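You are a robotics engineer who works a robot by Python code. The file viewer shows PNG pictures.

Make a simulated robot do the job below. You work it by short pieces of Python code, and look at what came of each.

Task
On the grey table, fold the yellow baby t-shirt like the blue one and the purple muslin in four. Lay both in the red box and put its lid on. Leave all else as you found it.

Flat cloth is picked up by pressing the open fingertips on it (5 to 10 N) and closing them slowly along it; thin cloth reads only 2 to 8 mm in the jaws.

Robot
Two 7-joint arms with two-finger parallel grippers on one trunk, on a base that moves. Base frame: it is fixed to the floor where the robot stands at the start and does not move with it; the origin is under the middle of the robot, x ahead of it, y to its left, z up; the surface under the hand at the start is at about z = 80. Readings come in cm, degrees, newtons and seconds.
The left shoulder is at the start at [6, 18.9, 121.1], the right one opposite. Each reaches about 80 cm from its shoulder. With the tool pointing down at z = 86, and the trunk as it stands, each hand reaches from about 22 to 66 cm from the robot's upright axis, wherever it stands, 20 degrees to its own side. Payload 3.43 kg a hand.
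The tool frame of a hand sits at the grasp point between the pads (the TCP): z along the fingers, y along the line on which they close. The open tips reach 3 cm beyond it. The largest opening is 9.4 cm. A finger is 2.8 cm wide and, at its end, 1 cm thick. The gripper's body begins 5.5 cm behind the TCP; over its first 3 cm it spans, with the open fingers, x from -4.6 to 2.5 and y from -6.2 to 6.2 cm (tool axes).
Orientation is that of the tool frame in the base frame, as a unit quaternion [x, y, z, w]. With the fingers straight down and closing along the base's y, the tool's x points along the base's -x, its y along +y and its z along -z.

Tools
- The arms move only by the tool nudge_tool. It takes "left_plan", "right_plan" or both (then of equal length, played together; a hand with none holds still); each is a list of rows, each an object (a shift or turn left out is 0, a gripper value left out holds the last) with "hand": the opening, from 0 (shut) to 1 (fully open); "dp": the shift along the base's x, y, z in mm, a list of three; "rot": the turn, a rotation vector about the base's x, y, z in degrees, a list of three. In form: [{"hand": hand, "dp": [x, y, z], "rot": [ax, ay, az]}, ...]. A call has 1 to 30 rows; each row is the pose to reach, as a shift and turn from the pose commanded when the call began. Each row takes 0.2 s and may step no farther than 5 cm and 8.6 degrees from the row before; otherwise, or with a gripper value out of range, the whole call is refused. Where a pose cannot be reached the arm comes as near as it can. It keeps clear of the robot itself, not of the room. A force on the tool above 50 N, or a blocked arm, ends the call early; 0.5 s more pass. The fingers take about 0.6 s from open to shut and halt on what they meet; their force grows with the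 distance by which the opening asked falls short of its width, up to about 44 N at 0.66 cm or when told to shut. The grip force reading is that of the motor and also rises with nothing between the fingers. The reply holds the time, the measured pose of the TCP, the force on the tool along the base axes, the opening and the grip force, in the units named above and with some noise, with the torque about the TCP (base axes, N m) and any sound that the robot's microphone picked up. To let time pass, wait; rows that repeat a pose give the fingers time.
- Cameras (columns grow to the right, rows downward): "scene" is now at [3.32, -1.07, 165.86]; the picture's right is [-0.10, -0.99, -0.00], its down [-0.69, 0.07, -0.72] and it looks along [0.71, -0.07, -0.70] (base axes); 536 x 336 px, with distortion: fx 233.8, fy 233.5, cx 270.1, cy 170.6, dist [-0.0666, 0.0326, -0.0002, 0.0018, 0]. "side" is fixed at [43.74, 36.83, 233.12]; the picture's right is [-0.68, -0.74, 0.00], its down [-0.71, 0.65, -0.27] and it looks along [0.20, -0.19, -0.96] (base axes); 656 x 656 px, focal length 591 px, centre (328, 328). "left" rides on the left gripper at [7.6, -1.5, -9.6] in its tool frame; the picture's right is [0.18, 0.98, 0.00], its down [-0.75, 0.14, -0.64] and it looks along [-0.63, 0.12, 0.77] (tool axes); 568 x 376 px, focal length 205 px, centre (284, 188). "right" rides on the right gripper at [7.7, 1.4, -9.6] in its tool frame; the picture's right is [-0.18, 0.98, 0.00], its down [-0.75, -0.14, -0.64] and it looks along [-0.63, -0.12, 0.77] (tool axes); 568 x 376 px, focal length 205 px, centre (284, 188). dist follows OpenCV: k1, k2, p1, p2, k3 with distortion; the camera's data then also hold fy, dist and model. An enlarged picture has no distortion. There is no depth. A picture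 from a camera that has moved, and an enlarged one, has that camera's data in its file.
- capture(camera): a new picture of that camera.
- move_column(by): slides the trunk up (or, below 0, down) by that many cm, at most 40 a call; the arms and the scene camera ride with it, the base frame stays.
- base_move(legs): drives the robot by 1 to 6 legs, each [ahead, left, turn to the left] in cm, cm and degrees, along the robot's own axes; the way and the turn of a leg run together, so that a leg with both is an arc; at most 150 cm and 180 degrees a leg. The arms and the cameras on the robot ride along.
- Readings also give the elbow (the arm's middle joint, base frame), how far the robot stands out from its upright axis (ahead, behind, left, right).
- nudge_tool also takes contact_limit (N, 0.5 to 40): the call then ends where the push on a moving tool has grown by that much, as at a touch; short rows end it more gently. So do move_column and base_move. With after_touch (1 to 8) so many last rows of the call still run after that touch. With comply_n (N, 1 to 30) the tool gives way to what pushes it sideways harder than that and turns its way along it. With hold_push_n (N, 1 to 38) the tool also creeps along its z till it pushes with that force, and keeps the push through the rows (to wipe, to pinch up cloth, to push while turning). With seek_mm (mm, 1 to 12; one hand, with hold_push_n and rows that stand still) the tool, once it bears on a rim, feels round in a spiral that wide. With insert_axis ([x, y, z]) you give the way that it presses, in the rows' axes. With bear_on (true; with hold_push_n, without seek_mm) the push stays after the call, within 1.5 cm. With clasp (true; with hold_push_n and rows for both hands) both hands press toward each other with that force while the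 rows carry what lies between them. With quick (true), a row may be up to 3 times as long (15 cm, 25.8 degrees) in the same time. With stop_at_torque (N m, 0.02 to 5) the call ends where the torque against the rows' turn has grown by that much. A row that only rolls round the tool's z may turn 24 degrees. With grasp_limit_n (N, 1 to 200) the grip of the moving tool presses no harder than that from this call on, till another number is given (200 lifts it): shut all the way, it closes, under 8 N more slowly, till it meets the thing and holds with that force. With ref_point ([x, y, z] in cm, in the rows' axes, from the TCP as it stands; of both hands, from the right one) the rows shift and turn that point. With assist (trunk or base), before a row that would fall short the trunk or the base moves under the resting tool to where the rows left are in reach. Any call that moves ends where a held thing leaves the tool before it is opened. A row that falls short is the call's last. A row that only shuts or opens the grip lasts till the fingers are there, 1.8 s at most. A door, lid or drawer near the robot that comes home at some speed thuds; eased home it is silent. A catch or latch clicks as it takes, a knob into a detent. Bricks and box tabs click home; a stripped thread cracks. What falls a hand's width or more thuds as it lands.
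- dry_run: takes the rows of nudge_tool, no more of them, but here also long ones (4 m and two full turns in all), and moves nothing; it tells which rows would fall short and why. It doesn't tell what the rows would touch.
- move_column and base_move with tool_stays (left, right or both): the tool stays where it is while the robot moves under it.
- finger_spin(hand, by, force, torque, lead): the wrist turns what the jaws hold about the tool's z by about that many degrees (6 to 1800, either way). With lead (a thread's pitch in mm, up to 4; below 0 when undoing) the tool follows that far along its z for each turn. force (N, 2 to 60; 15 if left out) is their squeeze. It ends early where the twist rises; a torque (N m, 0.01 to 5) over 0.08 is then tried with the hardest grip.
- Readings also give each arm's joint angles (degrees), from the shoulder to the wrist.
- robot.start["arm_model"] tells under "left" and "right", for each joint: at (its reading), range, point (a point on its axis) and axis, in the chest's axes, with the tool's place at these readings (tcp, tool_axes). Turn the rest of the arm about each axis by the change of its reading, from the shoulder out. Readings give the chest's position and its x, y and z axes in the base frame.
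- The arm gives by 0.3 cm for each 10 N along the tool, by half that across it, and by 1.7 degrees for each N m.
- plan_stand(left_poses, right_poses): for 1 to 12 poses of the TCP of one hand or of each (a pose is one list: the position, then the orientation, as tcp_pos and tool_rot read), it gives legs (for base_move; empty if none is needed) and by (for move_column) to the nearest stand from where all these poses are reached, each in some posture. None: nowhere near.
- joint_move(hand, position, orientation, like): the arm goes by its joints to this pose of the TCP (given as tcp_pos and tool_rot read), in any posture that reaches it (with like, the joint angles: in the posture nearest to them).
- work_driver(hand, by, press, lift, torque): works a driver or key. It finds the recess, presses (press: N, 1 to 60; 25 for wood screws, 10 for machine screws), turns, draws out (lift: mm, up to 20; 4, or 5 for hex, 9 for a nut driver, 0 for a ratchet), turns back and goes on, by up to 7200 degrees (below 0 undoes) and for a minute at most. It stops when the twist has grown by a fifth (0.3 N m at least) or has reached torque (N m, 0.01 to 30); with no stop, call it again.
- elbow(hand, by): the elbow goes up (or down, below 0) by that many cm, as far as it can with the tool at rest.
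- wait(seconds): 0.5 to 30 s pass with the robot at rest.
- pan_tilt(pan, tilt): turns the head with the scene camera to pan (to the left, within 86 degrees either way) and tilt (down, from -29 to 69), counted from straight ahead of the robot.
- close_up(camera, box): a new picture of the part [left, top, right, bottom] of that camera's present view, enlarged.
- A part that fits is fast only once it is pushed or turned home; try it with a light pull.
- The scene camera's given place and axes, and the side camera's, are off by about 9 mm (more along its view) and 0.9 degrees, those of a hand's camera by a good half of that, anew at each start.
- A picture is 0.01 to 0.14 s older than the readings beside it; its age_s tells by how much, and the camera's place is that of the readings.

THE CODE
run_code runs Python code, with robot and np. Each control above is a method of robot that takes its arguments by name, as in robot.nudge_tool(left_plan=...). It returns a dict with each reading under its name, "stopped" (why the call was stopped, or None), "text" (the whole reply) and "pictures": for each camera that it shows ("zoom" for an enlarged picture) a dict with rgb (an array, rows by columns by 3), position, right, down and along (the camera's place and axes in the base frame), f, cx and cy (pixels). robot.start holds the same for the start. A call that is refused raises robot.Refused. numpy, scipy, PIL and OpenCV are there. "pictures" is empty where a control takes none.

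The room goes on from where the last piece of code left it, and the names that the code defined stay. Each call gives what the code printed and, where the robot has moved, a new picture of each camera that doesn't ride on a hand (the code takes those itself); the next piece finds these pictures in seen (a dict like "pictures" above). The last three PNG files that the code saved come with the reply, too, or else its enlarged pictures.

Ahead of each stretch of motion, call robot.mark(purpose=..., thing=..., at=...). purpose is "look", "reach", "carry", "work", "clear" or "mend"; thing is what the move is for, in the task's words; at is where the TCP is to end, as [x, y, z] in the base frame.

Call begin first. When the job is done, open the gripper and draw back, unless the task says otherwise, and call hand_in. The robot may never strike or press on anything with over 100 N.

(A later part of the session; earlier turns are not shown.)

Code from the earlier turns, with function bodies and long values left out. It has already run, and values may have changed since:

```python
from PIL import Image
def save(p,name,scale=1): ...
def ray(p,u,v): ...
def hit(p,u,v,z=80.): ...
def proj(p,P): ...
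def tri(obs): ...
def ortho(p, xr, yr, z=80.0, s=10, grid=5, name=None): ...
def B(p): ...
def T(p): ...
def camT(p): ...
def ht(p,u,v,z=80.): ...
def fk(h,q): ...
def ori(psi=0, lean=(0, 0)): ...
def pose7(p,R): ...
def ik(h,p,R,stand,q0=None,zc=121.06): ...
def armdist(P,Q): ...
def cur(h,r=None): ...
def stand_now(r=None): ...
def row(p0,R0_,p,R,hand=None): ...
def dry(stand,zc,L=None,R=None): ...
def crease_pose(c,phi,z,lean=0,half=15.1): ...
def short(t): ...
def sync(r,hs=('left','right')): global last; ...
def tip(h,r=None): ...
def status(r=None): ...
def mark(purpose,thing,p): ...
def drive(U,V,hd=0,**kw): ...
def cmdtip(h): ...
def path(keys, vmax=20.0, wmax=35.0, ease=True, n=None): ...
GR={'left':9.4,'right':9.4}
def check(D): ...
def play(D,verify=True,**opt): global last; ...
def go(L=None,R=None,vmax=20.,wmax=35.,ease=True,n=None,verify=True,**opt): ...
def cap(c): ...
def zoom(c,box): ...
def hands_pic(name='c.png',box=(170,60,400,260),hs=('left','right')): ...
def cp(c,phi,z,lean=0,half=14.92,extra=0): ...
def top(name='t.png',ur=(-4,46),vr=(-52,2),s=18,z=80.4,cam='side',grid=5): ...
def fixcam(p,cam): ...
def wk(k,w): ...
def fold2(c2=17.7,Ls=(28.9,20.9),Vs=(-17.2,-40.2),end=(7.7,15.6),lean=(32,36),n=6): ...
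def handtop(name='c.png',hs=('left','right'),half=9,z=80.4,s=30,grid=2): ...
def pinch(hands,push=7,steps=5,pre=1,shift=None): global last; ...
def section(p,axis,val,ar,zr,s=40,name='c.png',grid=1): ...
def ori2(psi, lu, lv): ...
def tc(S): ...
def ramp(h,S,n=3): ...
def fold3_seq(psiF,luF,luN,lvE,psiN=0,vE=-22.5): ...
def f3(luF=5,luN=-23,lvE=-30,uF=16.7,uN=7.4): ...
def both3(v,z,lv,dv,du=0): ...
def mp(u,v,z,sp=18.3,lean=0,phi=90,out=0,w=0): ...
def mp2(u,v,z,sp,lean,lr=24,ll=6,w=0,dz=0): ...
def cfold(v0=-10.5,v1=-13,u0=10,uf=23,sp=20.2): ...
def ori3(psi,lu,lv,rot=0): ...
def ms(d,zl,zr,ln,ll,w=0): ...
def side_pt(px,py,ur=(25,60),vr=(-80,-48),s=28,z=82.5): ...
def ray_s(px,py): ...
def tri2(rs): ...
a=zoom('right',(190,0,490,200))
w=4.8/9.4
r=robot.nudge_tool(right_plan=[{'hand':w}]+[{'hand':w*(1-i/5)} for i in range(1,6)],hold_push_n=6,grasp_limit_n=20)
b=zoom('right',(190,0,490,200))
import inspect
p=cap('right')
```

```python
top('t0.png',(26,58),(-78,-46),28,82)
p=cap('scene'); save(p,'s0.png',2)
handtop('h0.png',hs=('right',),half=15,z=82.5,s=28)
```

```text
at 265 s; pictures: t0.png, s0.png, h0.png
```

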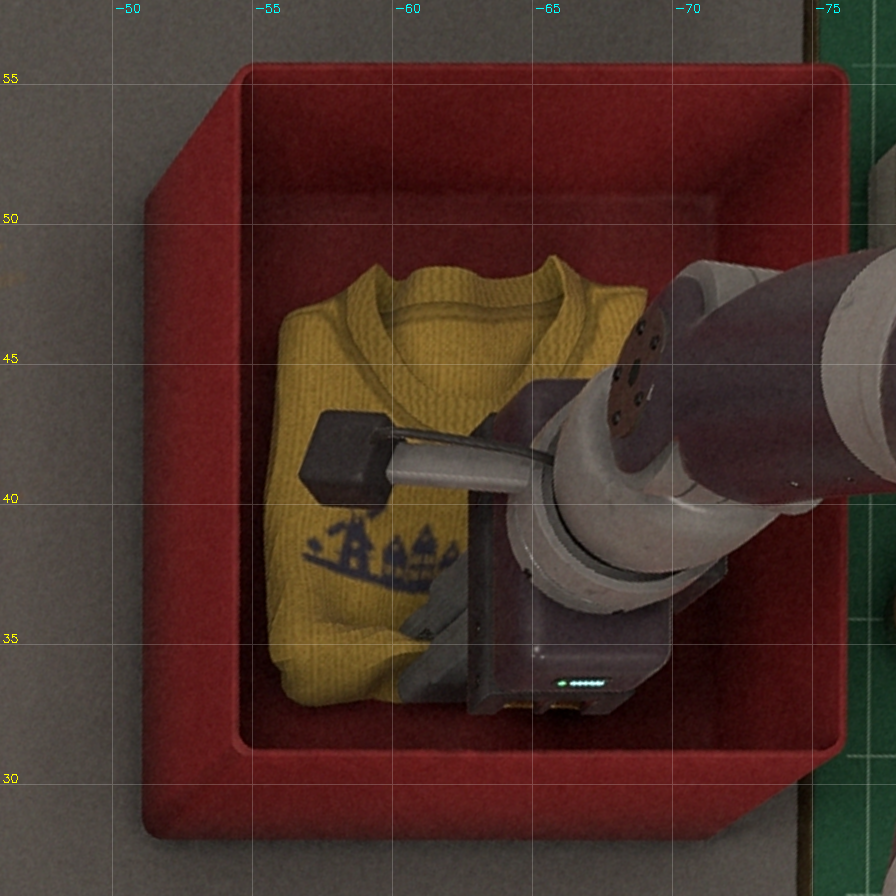

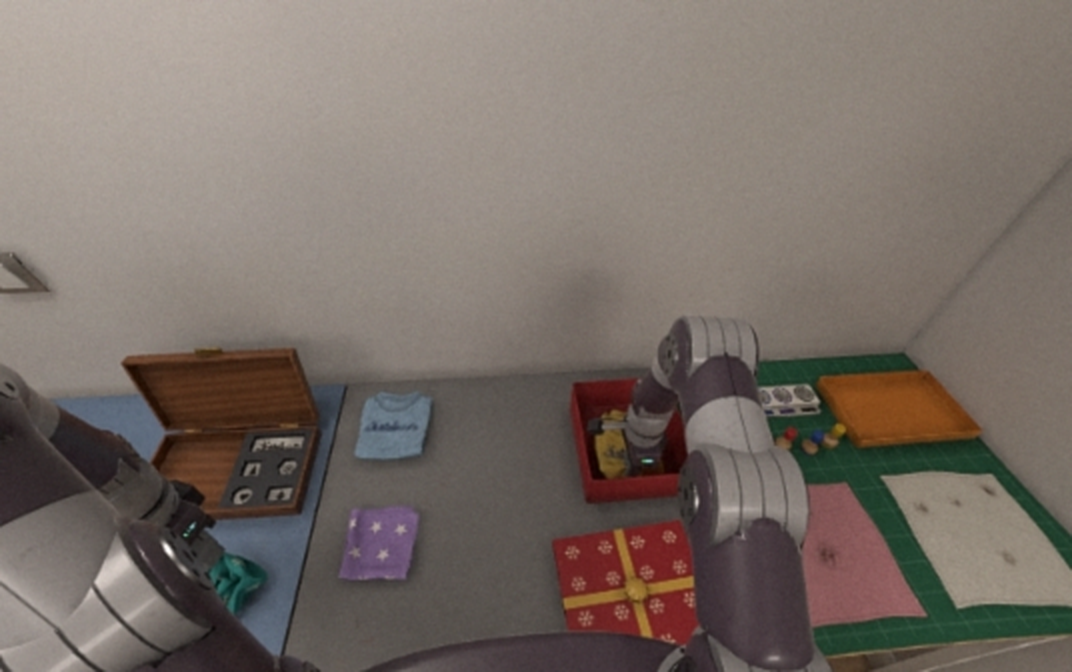

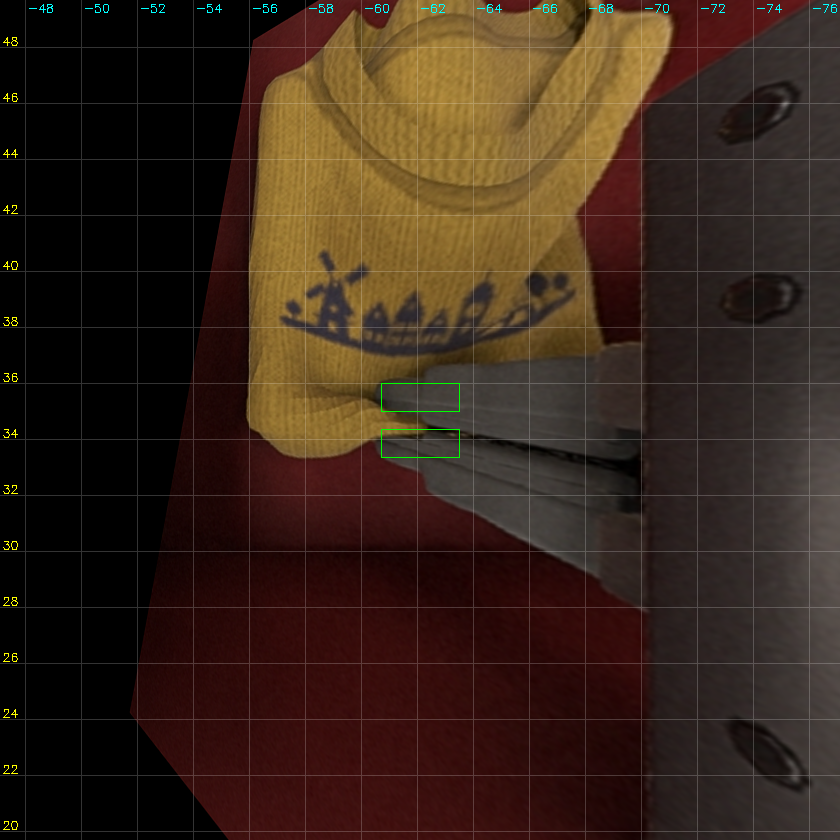

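```python
Rv=ori3(-90,0,0)
print(np.round(cur('right')[1] if isinstance(cur('right'),tuple) else 0,2))
mark('mend','yellow baby t-shirt',(37.8,-62.2,93.5))
r=go(R=[((35.3,-62.2,85.5),Rv,0),((37.8,-62.2,90.5),Rv,0)],vmax=7)
status()
p=cap('right'); save(p,'r0.png',2)
top('t0.png',(26,58),(-78,-46),28,82)
```

```text
[[-0.  1. -0.]
 [ 1.  0. -0.]
 [-0. -0. -1.]]
t=267.2 stop=None stand=[-14.1 -36.5  -0.3] zc=121.8
 l tip [ 15.45   5.26 101.07] F [-0.2 -0.3 -0.4] w 2.34 g 0.0 q [ 45  36 -12 132   0  24 -65]
 r tip [ 37.68 -62.19  90.29] F [-0.2  0.  -0.9] w 0.63 g 19.1 q [ 8 59  1 88  0 32 82] right joints allow a turn about the tool's z of: [90.0, -250.0]
at 268 s; pictures: scene, side, r0.png, t0.png
```

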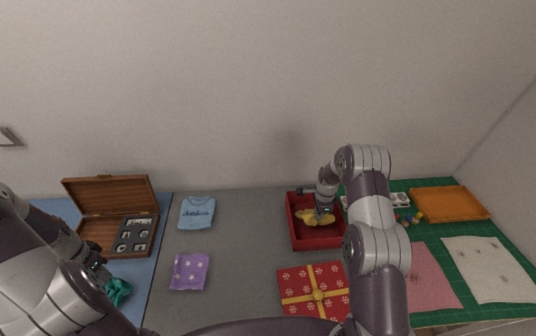

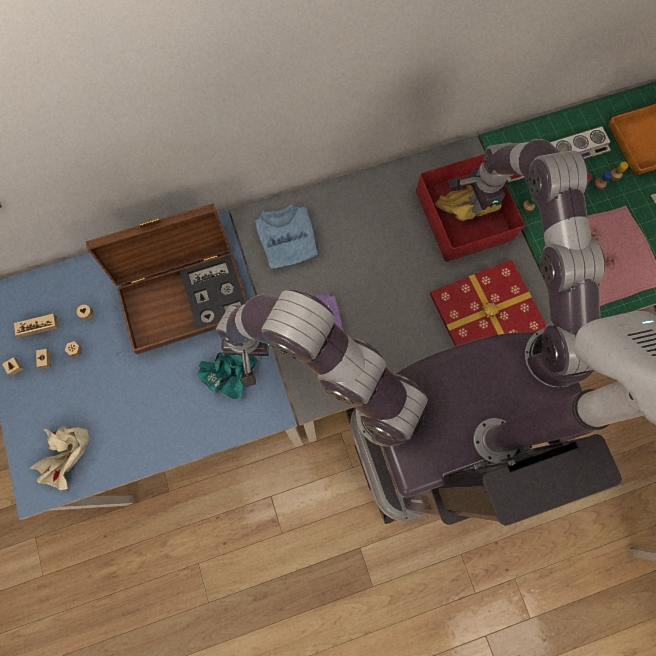

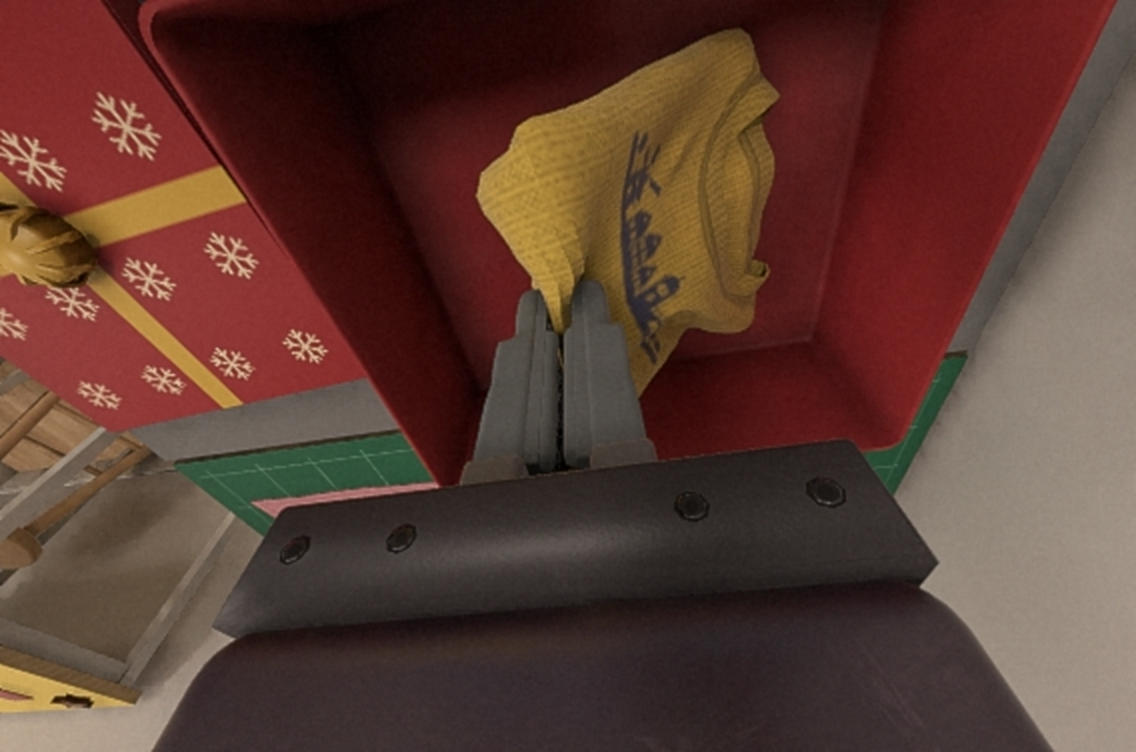

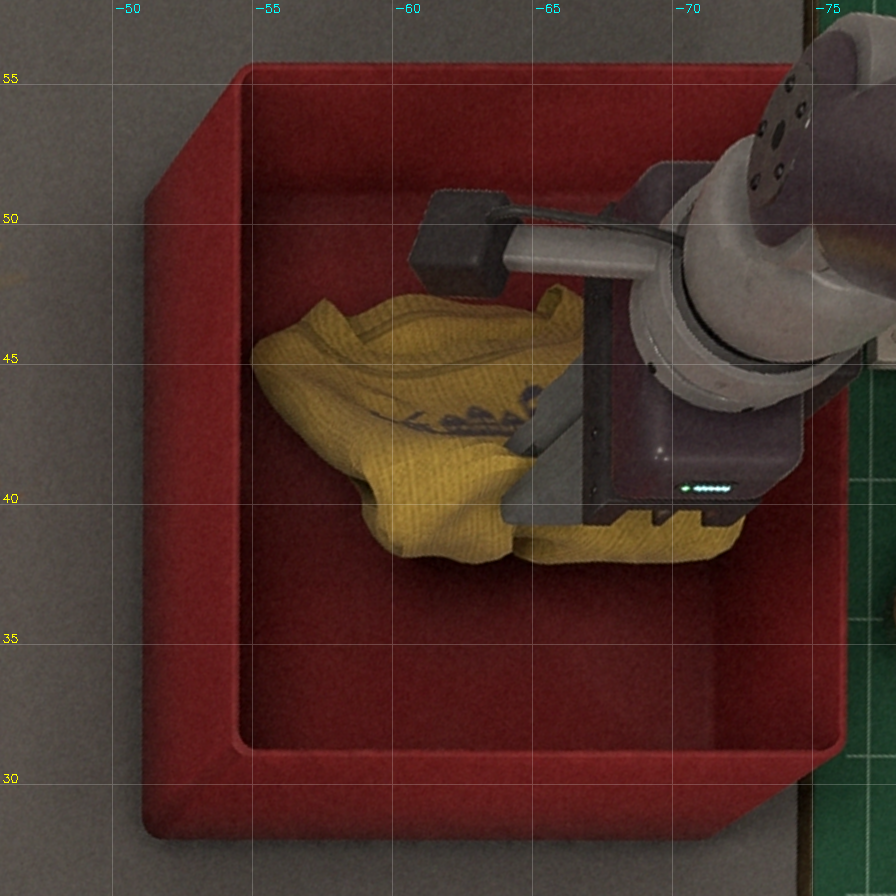

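```python
p=zoom('scene',[275,175,365,255]); save(p,'z0.png',1)
p=zoom('side',[425,160,525,245]); save(p,'z1.png',1)
p=cap('left'); save(p,'l0.png',2)
```

```text
at 268 s; pictures: z0.png, z1.png, l0.png
```

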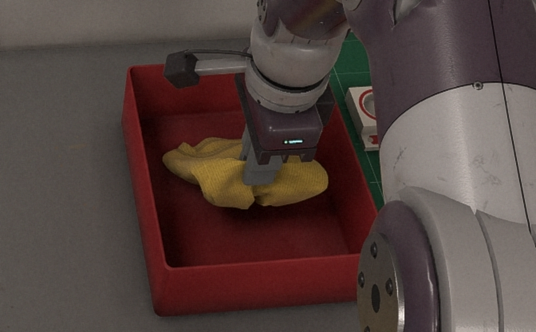

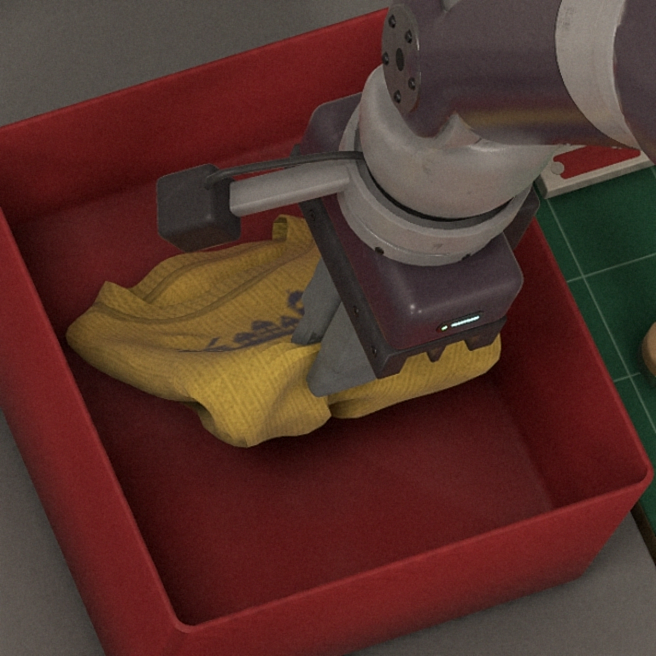

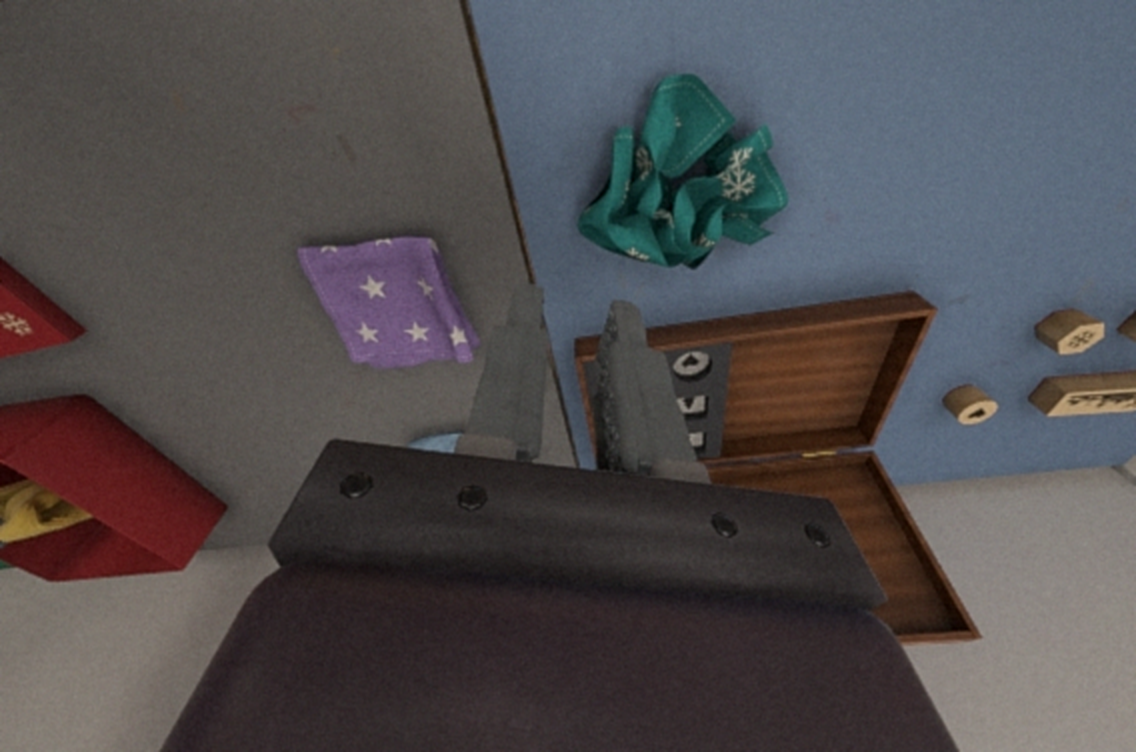

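```python
mark('mend','yellow baby t-shirt',(33.1,-62.2,86))
r=go(R=[((35.3,-62.2,88.8),Rv,0),((33.3,-62.2,85.8),Rv,0),((33.1,-62.2,83.0),Rv,0)],vmax=7)
status()
p=cap('right'); save(p,'r0.png',2)
top('t0.png',(26,58),(-78,-46),28,82)
handtop('h0.png',hs=('right',),half=17,z=82.5,s=25)
```

```text
t=269.8 stop=None stand=[-14.1 -36.5  -0.3] zc=121.8
 l tip [ 15.45   5.26 101.07] F [-0.2 -0.3 -0.5] w 2.34 g 0.0 q [ 45  36 -12 132   0  24 -65]
 r tip [ 33.01 -62.22  82.76] F [-0.3 -0.3  0. ] w 0.63 g 18.8 q [ 9 63  8 91  0 18 81] right joints allow a turn about the tool's z of: [90.0, -250.0]
at 274 s; pictures: scene, side, r0.png, t0.png, h0.png
```

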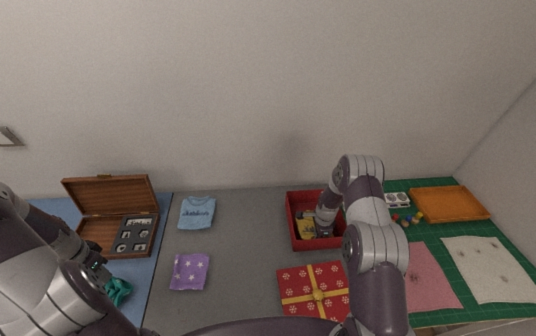

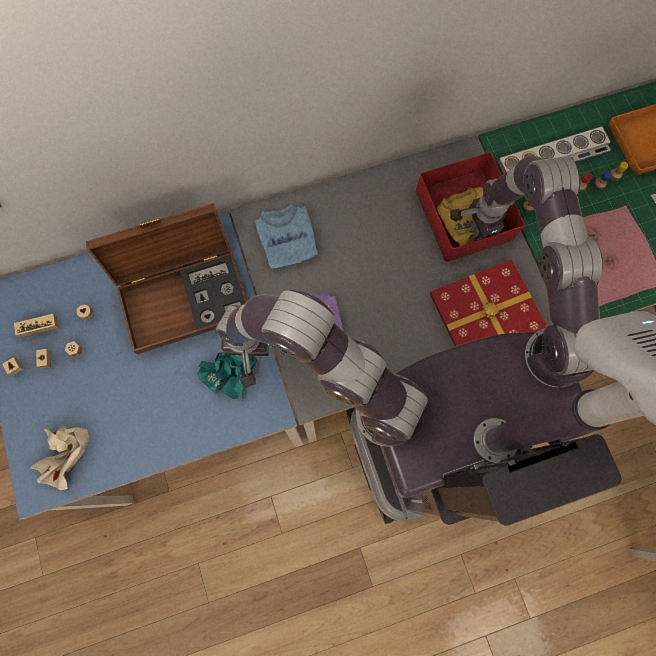

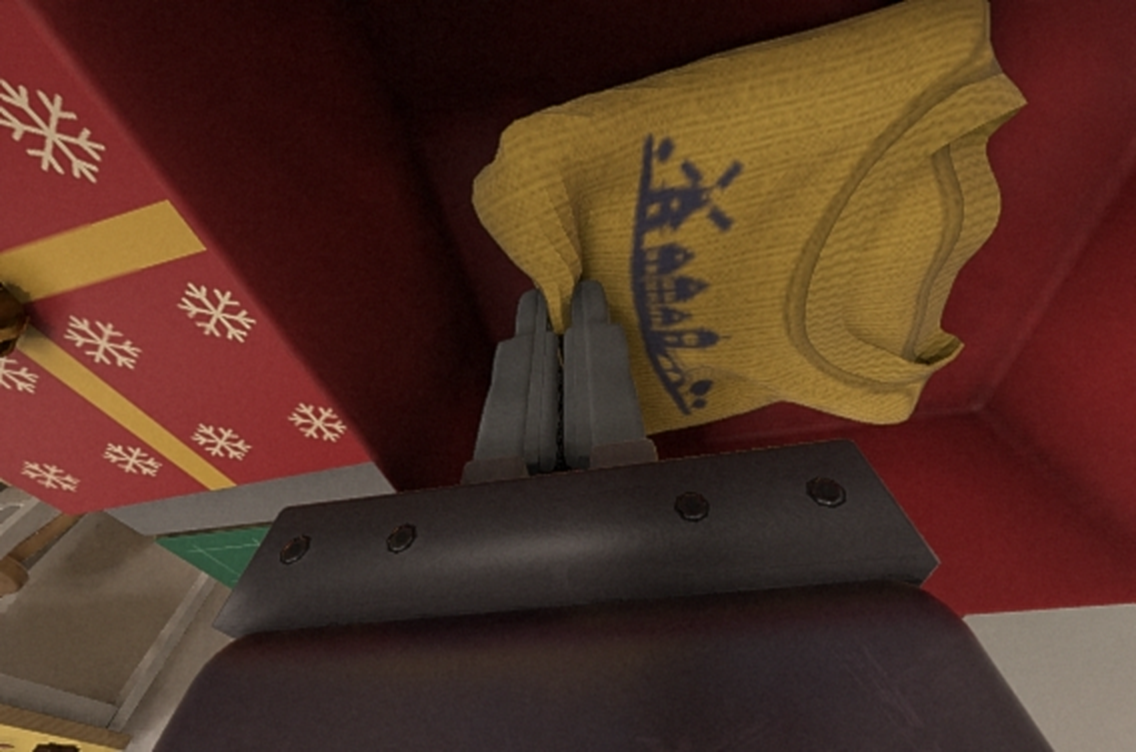

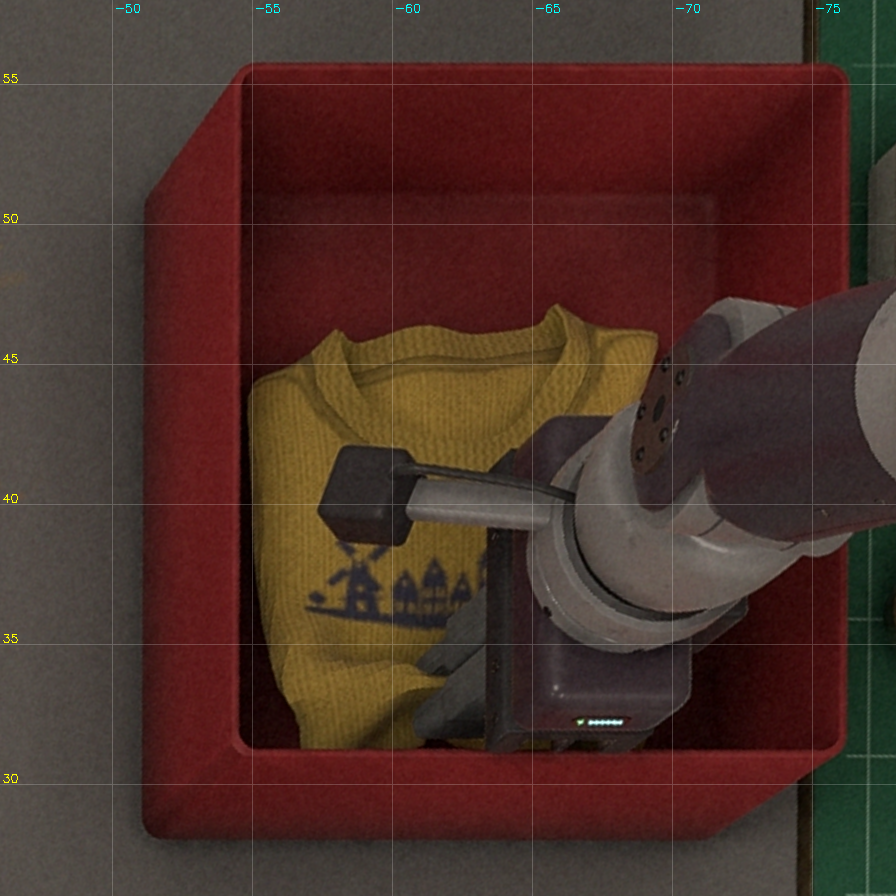

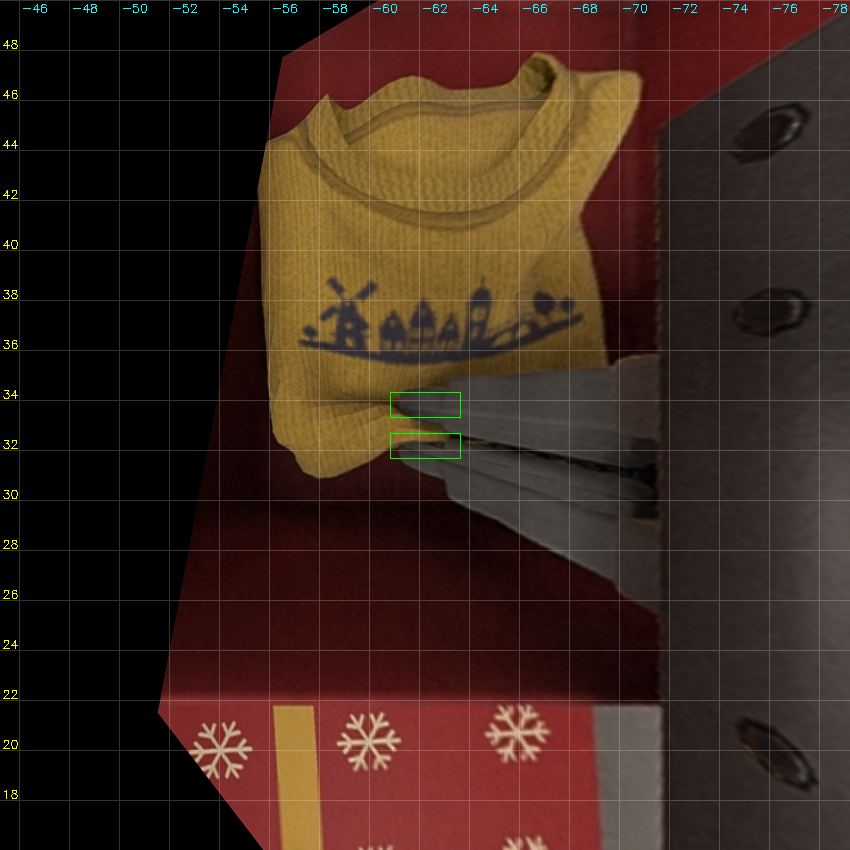

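```python
status()
mark('clear','yellow baby t-shirt',(35,-62.2,99))
r=go(R=[((33.6,-62.2,82.8),Rv,1.8),((34.4,-62.2,83.0),Rv,3.2),((34.6,-62.2,88),Rv,3.6),((35,-62.2,96),Rv,4.0)],vmax=9,grasp_limit_n=200)
status()
PB1=cap('right'); save(PB1,'r0.png',2)
top('t0.png',(26,58),(-78,-46),28,82)
handtop('h0.png',hs=('right',),half=19,z=82.5,s=22)
for j in robot.start['arm_model']['right']['joints'] if 'joints' in robot.start['arm_model']['right'] else []: print(j['range'])
```

```text
t=269.8 stop=None stand=[-14.1 -36.5  -0.3] zc=121.8
 l tip [ 15.45   5.26 101.07] F [-0.2 -0.3 -0.5] w 2.34 g 0.0 q [ 45  36 -12 132   0  24 -65]
 r tip [ 33.01 -62.22  82.76] F [-0.3 -0.3  0. ] w 0.63 g 18.8 q [ 9 63  8 91  0 18 81] right joints allow a turn about the tool's z of: [90.0, -250.0]
t=277.2 stop=None stand=[-14.1 -36.5  -0.3] zc=121.8
 l tip [ 15.46   5.26 101.06] F [-0.1 -0.2 -0.4] w 2.34 g 0.1 q [ 45  36 -12 132   0  24 -65]
 r tip [ 34.92 -62.22  95.83] F [-0.4 -0.2 -0.5] w 3.88 g 0.0 q [ 8 47  3 96  0 34 82] right joints allow a turn about the tool's z of: [90.0, -250.0]
at 277 s; pictures: scene, side, r0.png, t0.png, h0.png
```

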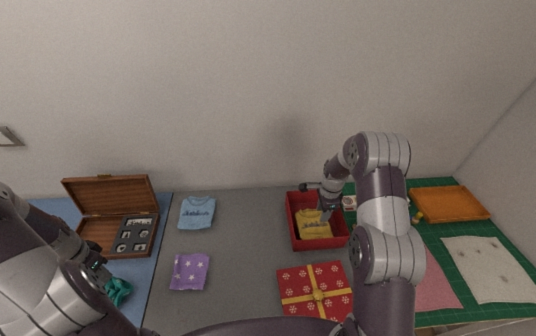

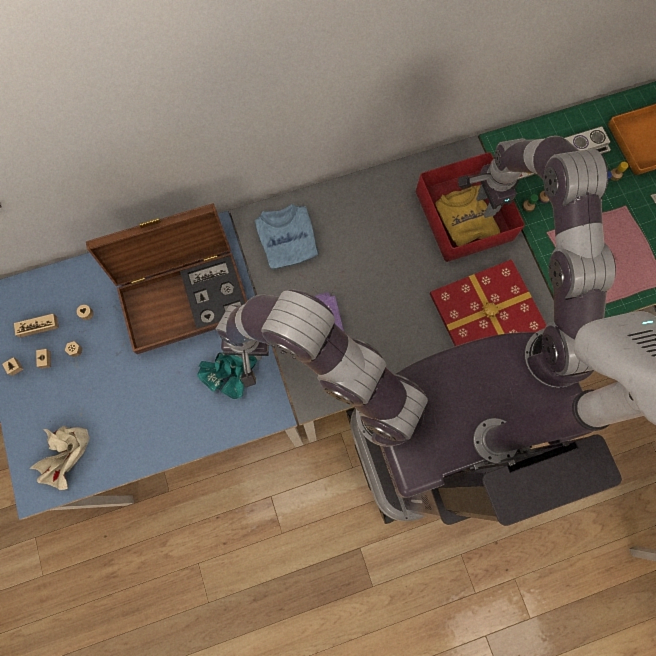

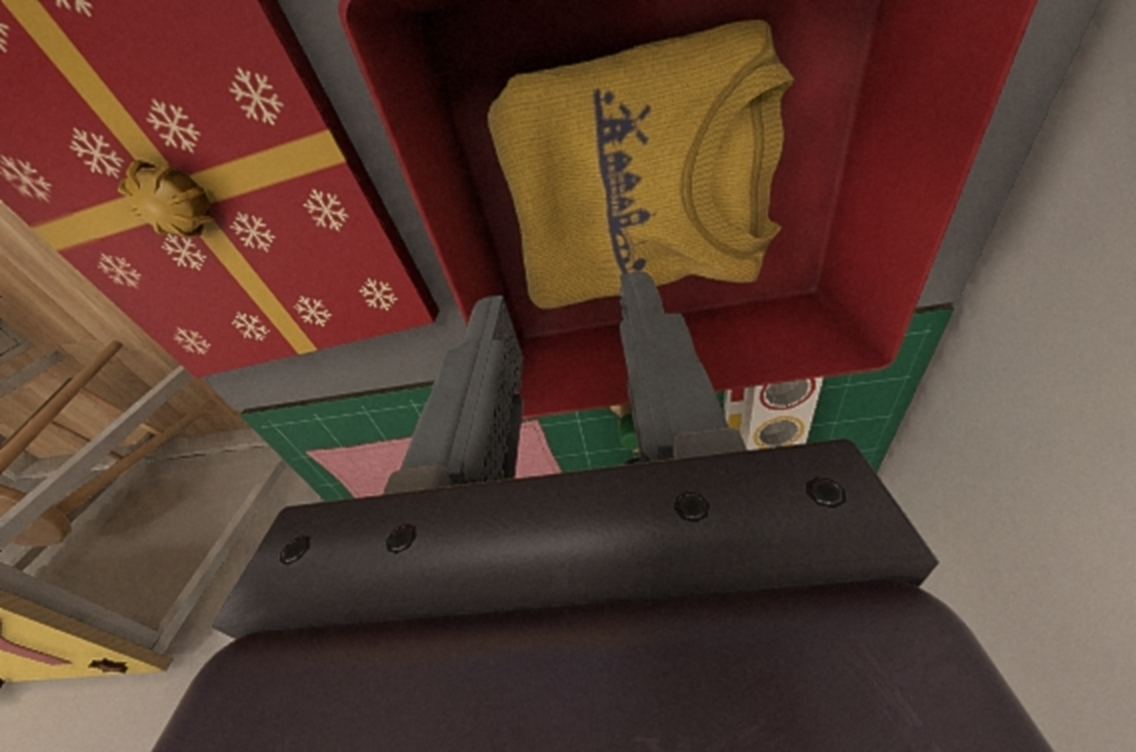

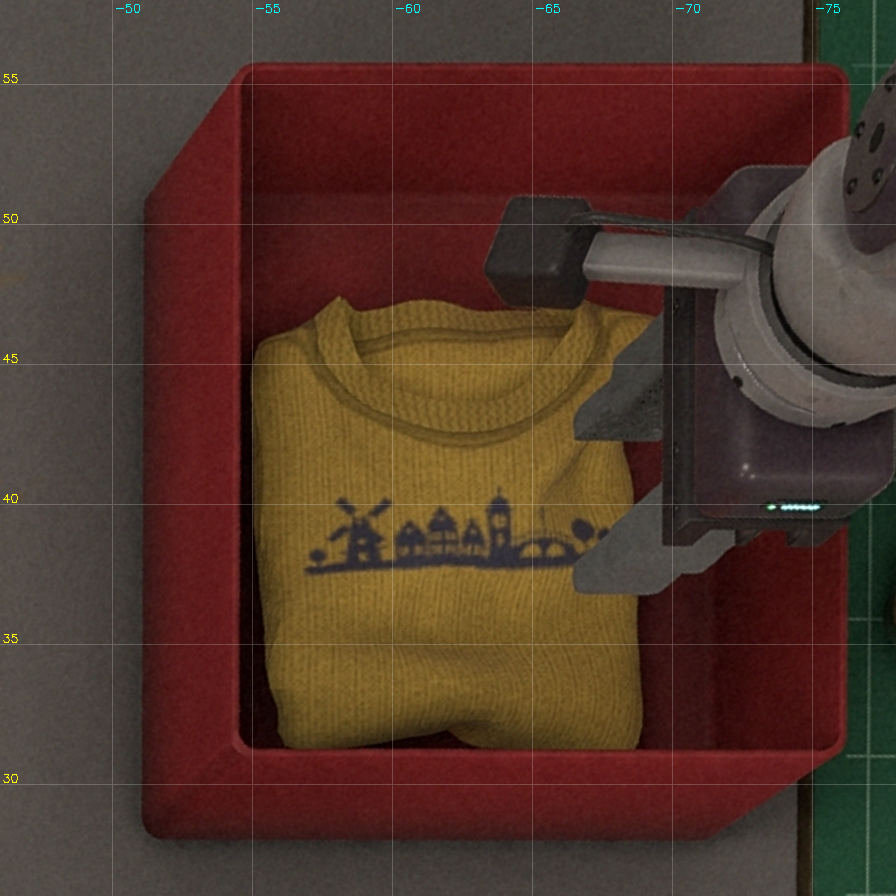

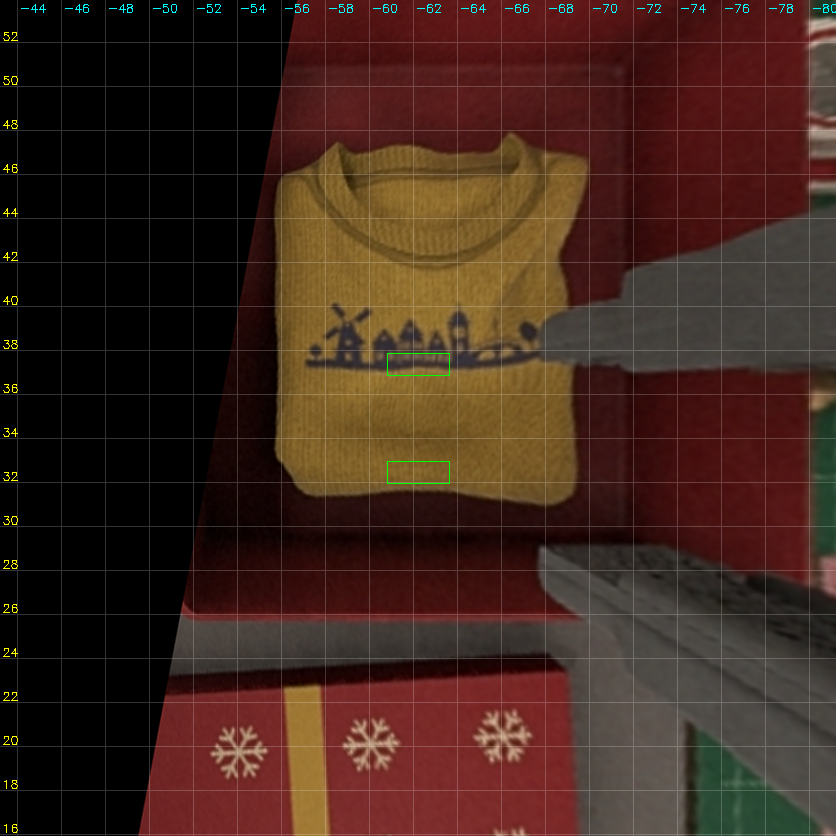

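```python
print(check(path({'right':[((30,-48,96),Rv,4.5),((21,-20,93),Rv,4.5),((19,-12.5,87),Rv,4.5),((19,-12.5,80.5),Rv,4.5)]})))
Ra=ori3(-90,-15,0); Rb=ori3(-90,-20,0)
print(dry(None,0,R=tc([((19,-12.5,85),Rv),((21,-16,92),Rv),((23,-22,97),Rv),((30,-40,103),Rv),((36,-52,104),Rv),((42,-62,103),Rv),((44,-62,97),Rv),((40,-62,91),Rv),((34,-62,86),Rv)])))
print(dry(None,0,R=tc([((36,-58,104),Rv),((42,-62,103),Ra),((45,-62,97),Ra),((40,-62,91),Ra),((34,-62,86),Ra)])))
pl=fixcam(cap('left'),'left')
ortho(pl,(10,38),(-28,0),z=80.8,s=28,grid=2,name='m0.png');
```

```text
every row is in reach
every row is in reach
every row is in reach
at 277 s; pictures: scene, side, m0.png
```

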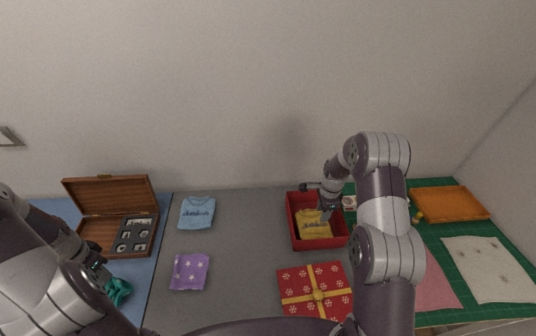

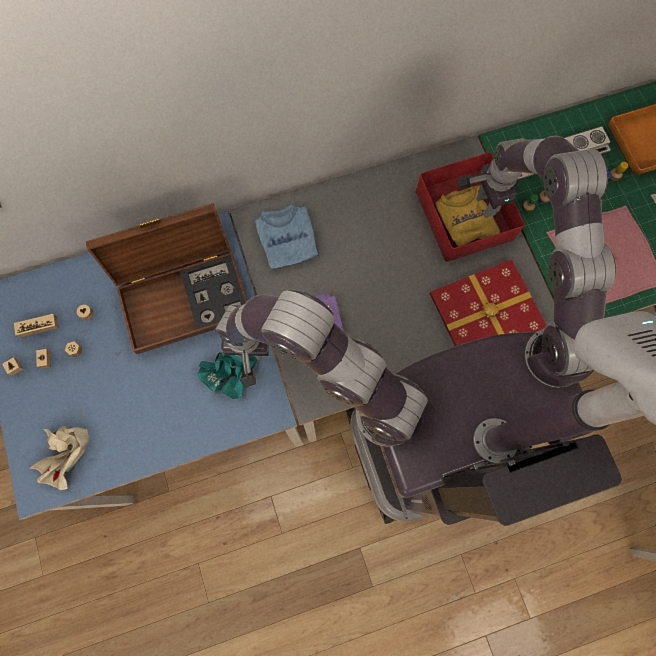

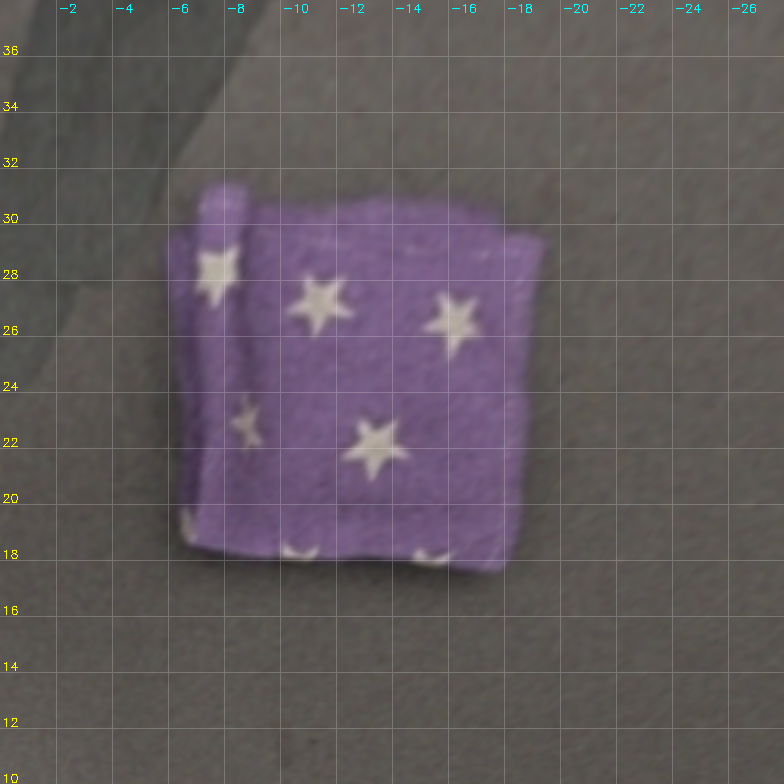

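```python
mark('reach','purple muslin',(19.2,-12.4,87.5))
r=go(R=[((30,-48,96),Rv,4.5),((21,-20,92),Rv,4.5),((19.2,-12.4,84.5),Rv,4.5)],vmax=22)
status()
PM=cap('right'); save(PM,'r0.png',2)
handtop('h0.png',hs=('right',),half=14,z=80.5,s=28)
```

```text
t=280.6 stop=None stand=[-14.1 -36.5  -0.3] zc=121.8
 l tip [ 15.46   5.29 101.05] F [-0.2 -0.2 -0.5] w 2.34 g 0.1 q [ 44  36 -12 132   0  24 -64]
 r tip [ 19.03 -12.39  84.25] F [-0.4 -0.1 -0.4] w 4.48 g 0.0 q [-58  74   2  65   0  39 147] right joints allow a turn about the tool's z of: [20.0, -320.0]
at 281 s; pictures: scene, side, r0.png, h0.png
```

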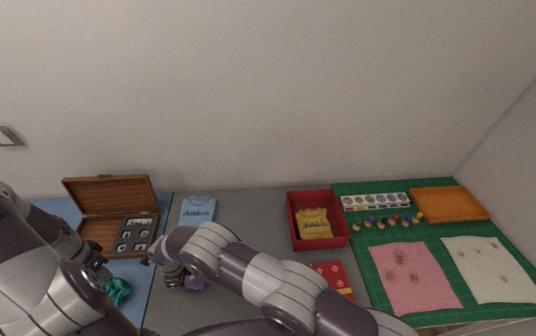

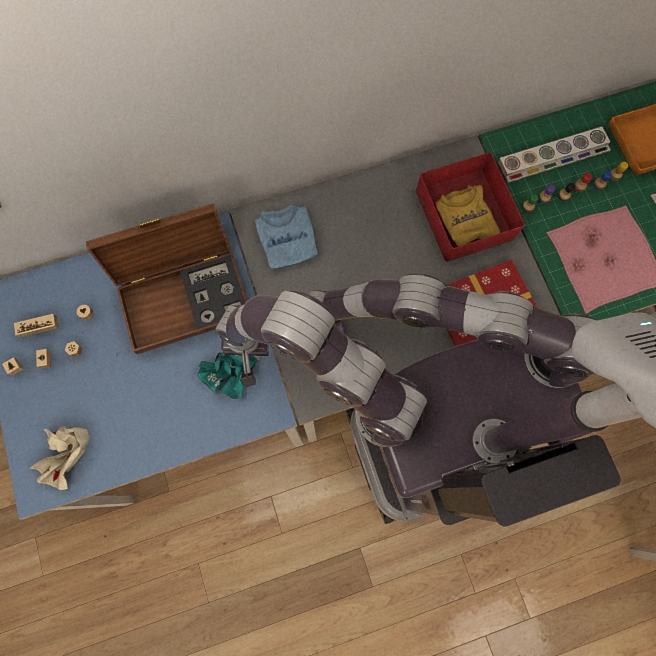

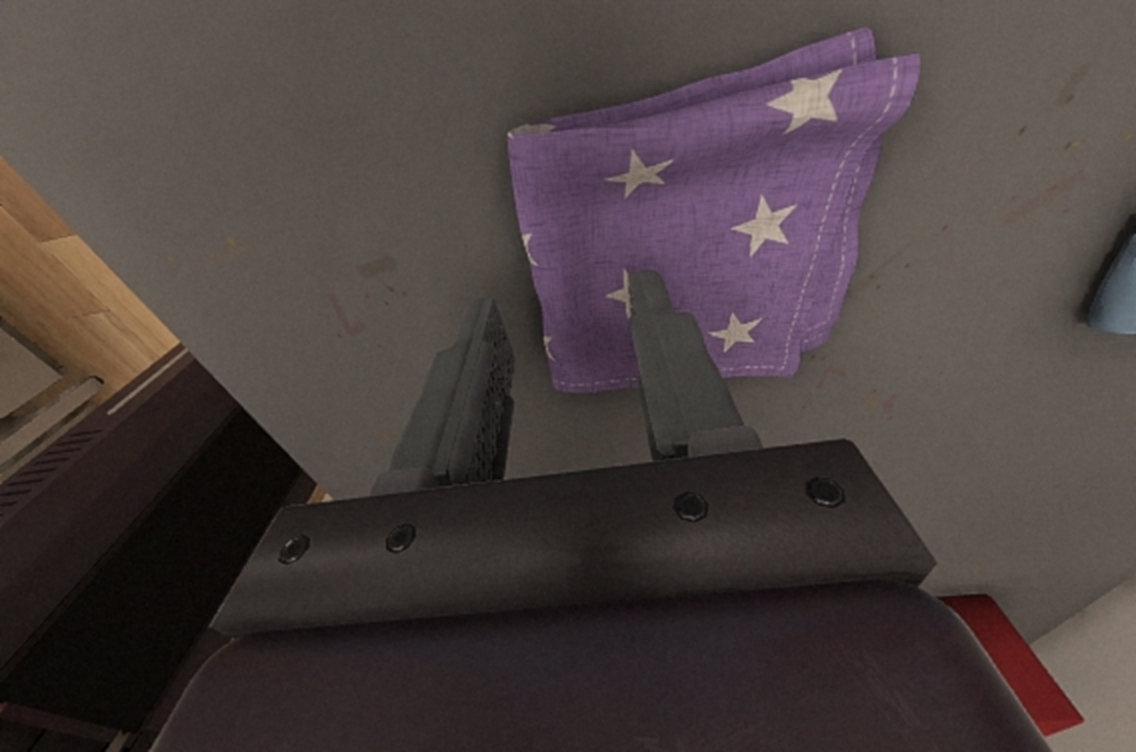

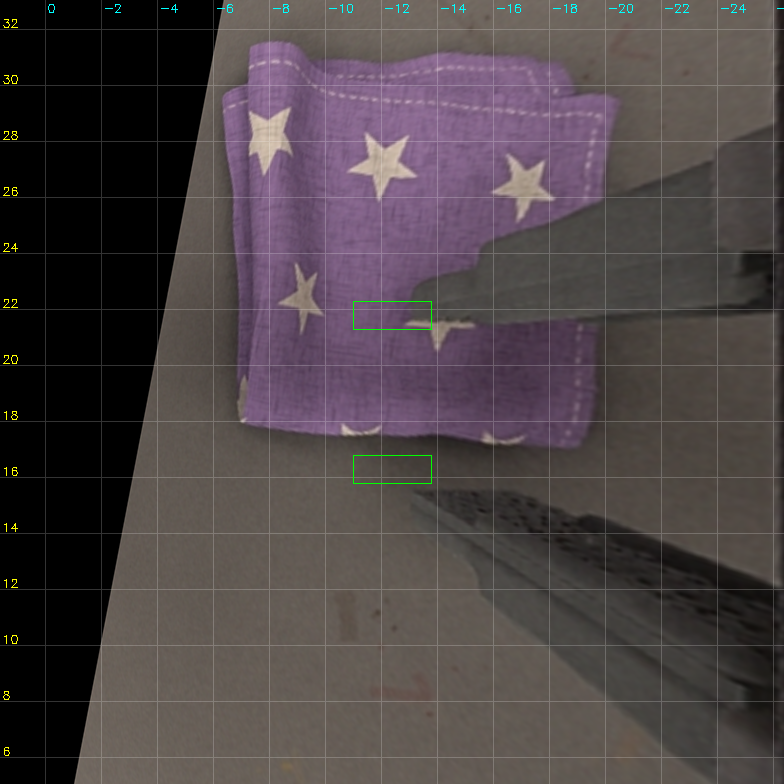

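```python
Rm=ori3(-90,-3,0)
mark('reach','purple muslin',(19.0,-12.8,83.2))
r=go(R=[((19.1,-12.8,82),Rm,3.8),((19.1,-12.8,79.6),Rm,3.8)],vmax=5,ease=False,contact_limit=4,verify=False)
status()
r=pinch(['right'],push=7,steps=5,pre=1,shift={'right':(0.7,0,0)})
status()
p=cap('right'); save(p,'r0.png',2)
handtop('h0.png',hs=('right',),half=14,z=80.5,s=28)
```

```text
t=283.1 stop=stopped in row 5 (right hand): the force on the tool changed by as much as was asked; the commanded pose now lies on the row's line, as far along as the tool got stand=[-14.1 -36.5  -0.3] zc=121.8
 l tip [ 15.45   5.31 101.05] F [-0.5 -0.1 -0.3] w 2.34 g 0.0 q [ 45  36 -12 132   0  24 -64]
 r tip [ 19.05 -12.66  80.46] F [-0.5 -0.2  1. ] w 3.88 g 0.0 q [-59  78   4  63  -5  34 153] right joints allow a turn about the tool's z of: [20.0, -320.0] stopped in row 5 (right hand): the force on the tool changed by as much as was asked; the commanded pose now lies on the row's line, as far along as the tool got
t=284.8 stop=None stand=[-14.1 -36.5  -0.3] zc=121.8
 l tip [ 15.42   5.31 101.04] F [-0.1 -0.2 -0.4] w 2.34 g 0.0 q [ 45  36 -12 132   0  24 -64]
 r tip [ 19.66 -12.71  80.52] F [-2.3  0.5  6.9] w 0.88 g 38.6 q [-58  78   4  62  -4  34 152] right joints allow a turn about the tool's z of: [20.0, -320.0]
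at 285 s; pictures: scene, side, r0.png, h0.png
```

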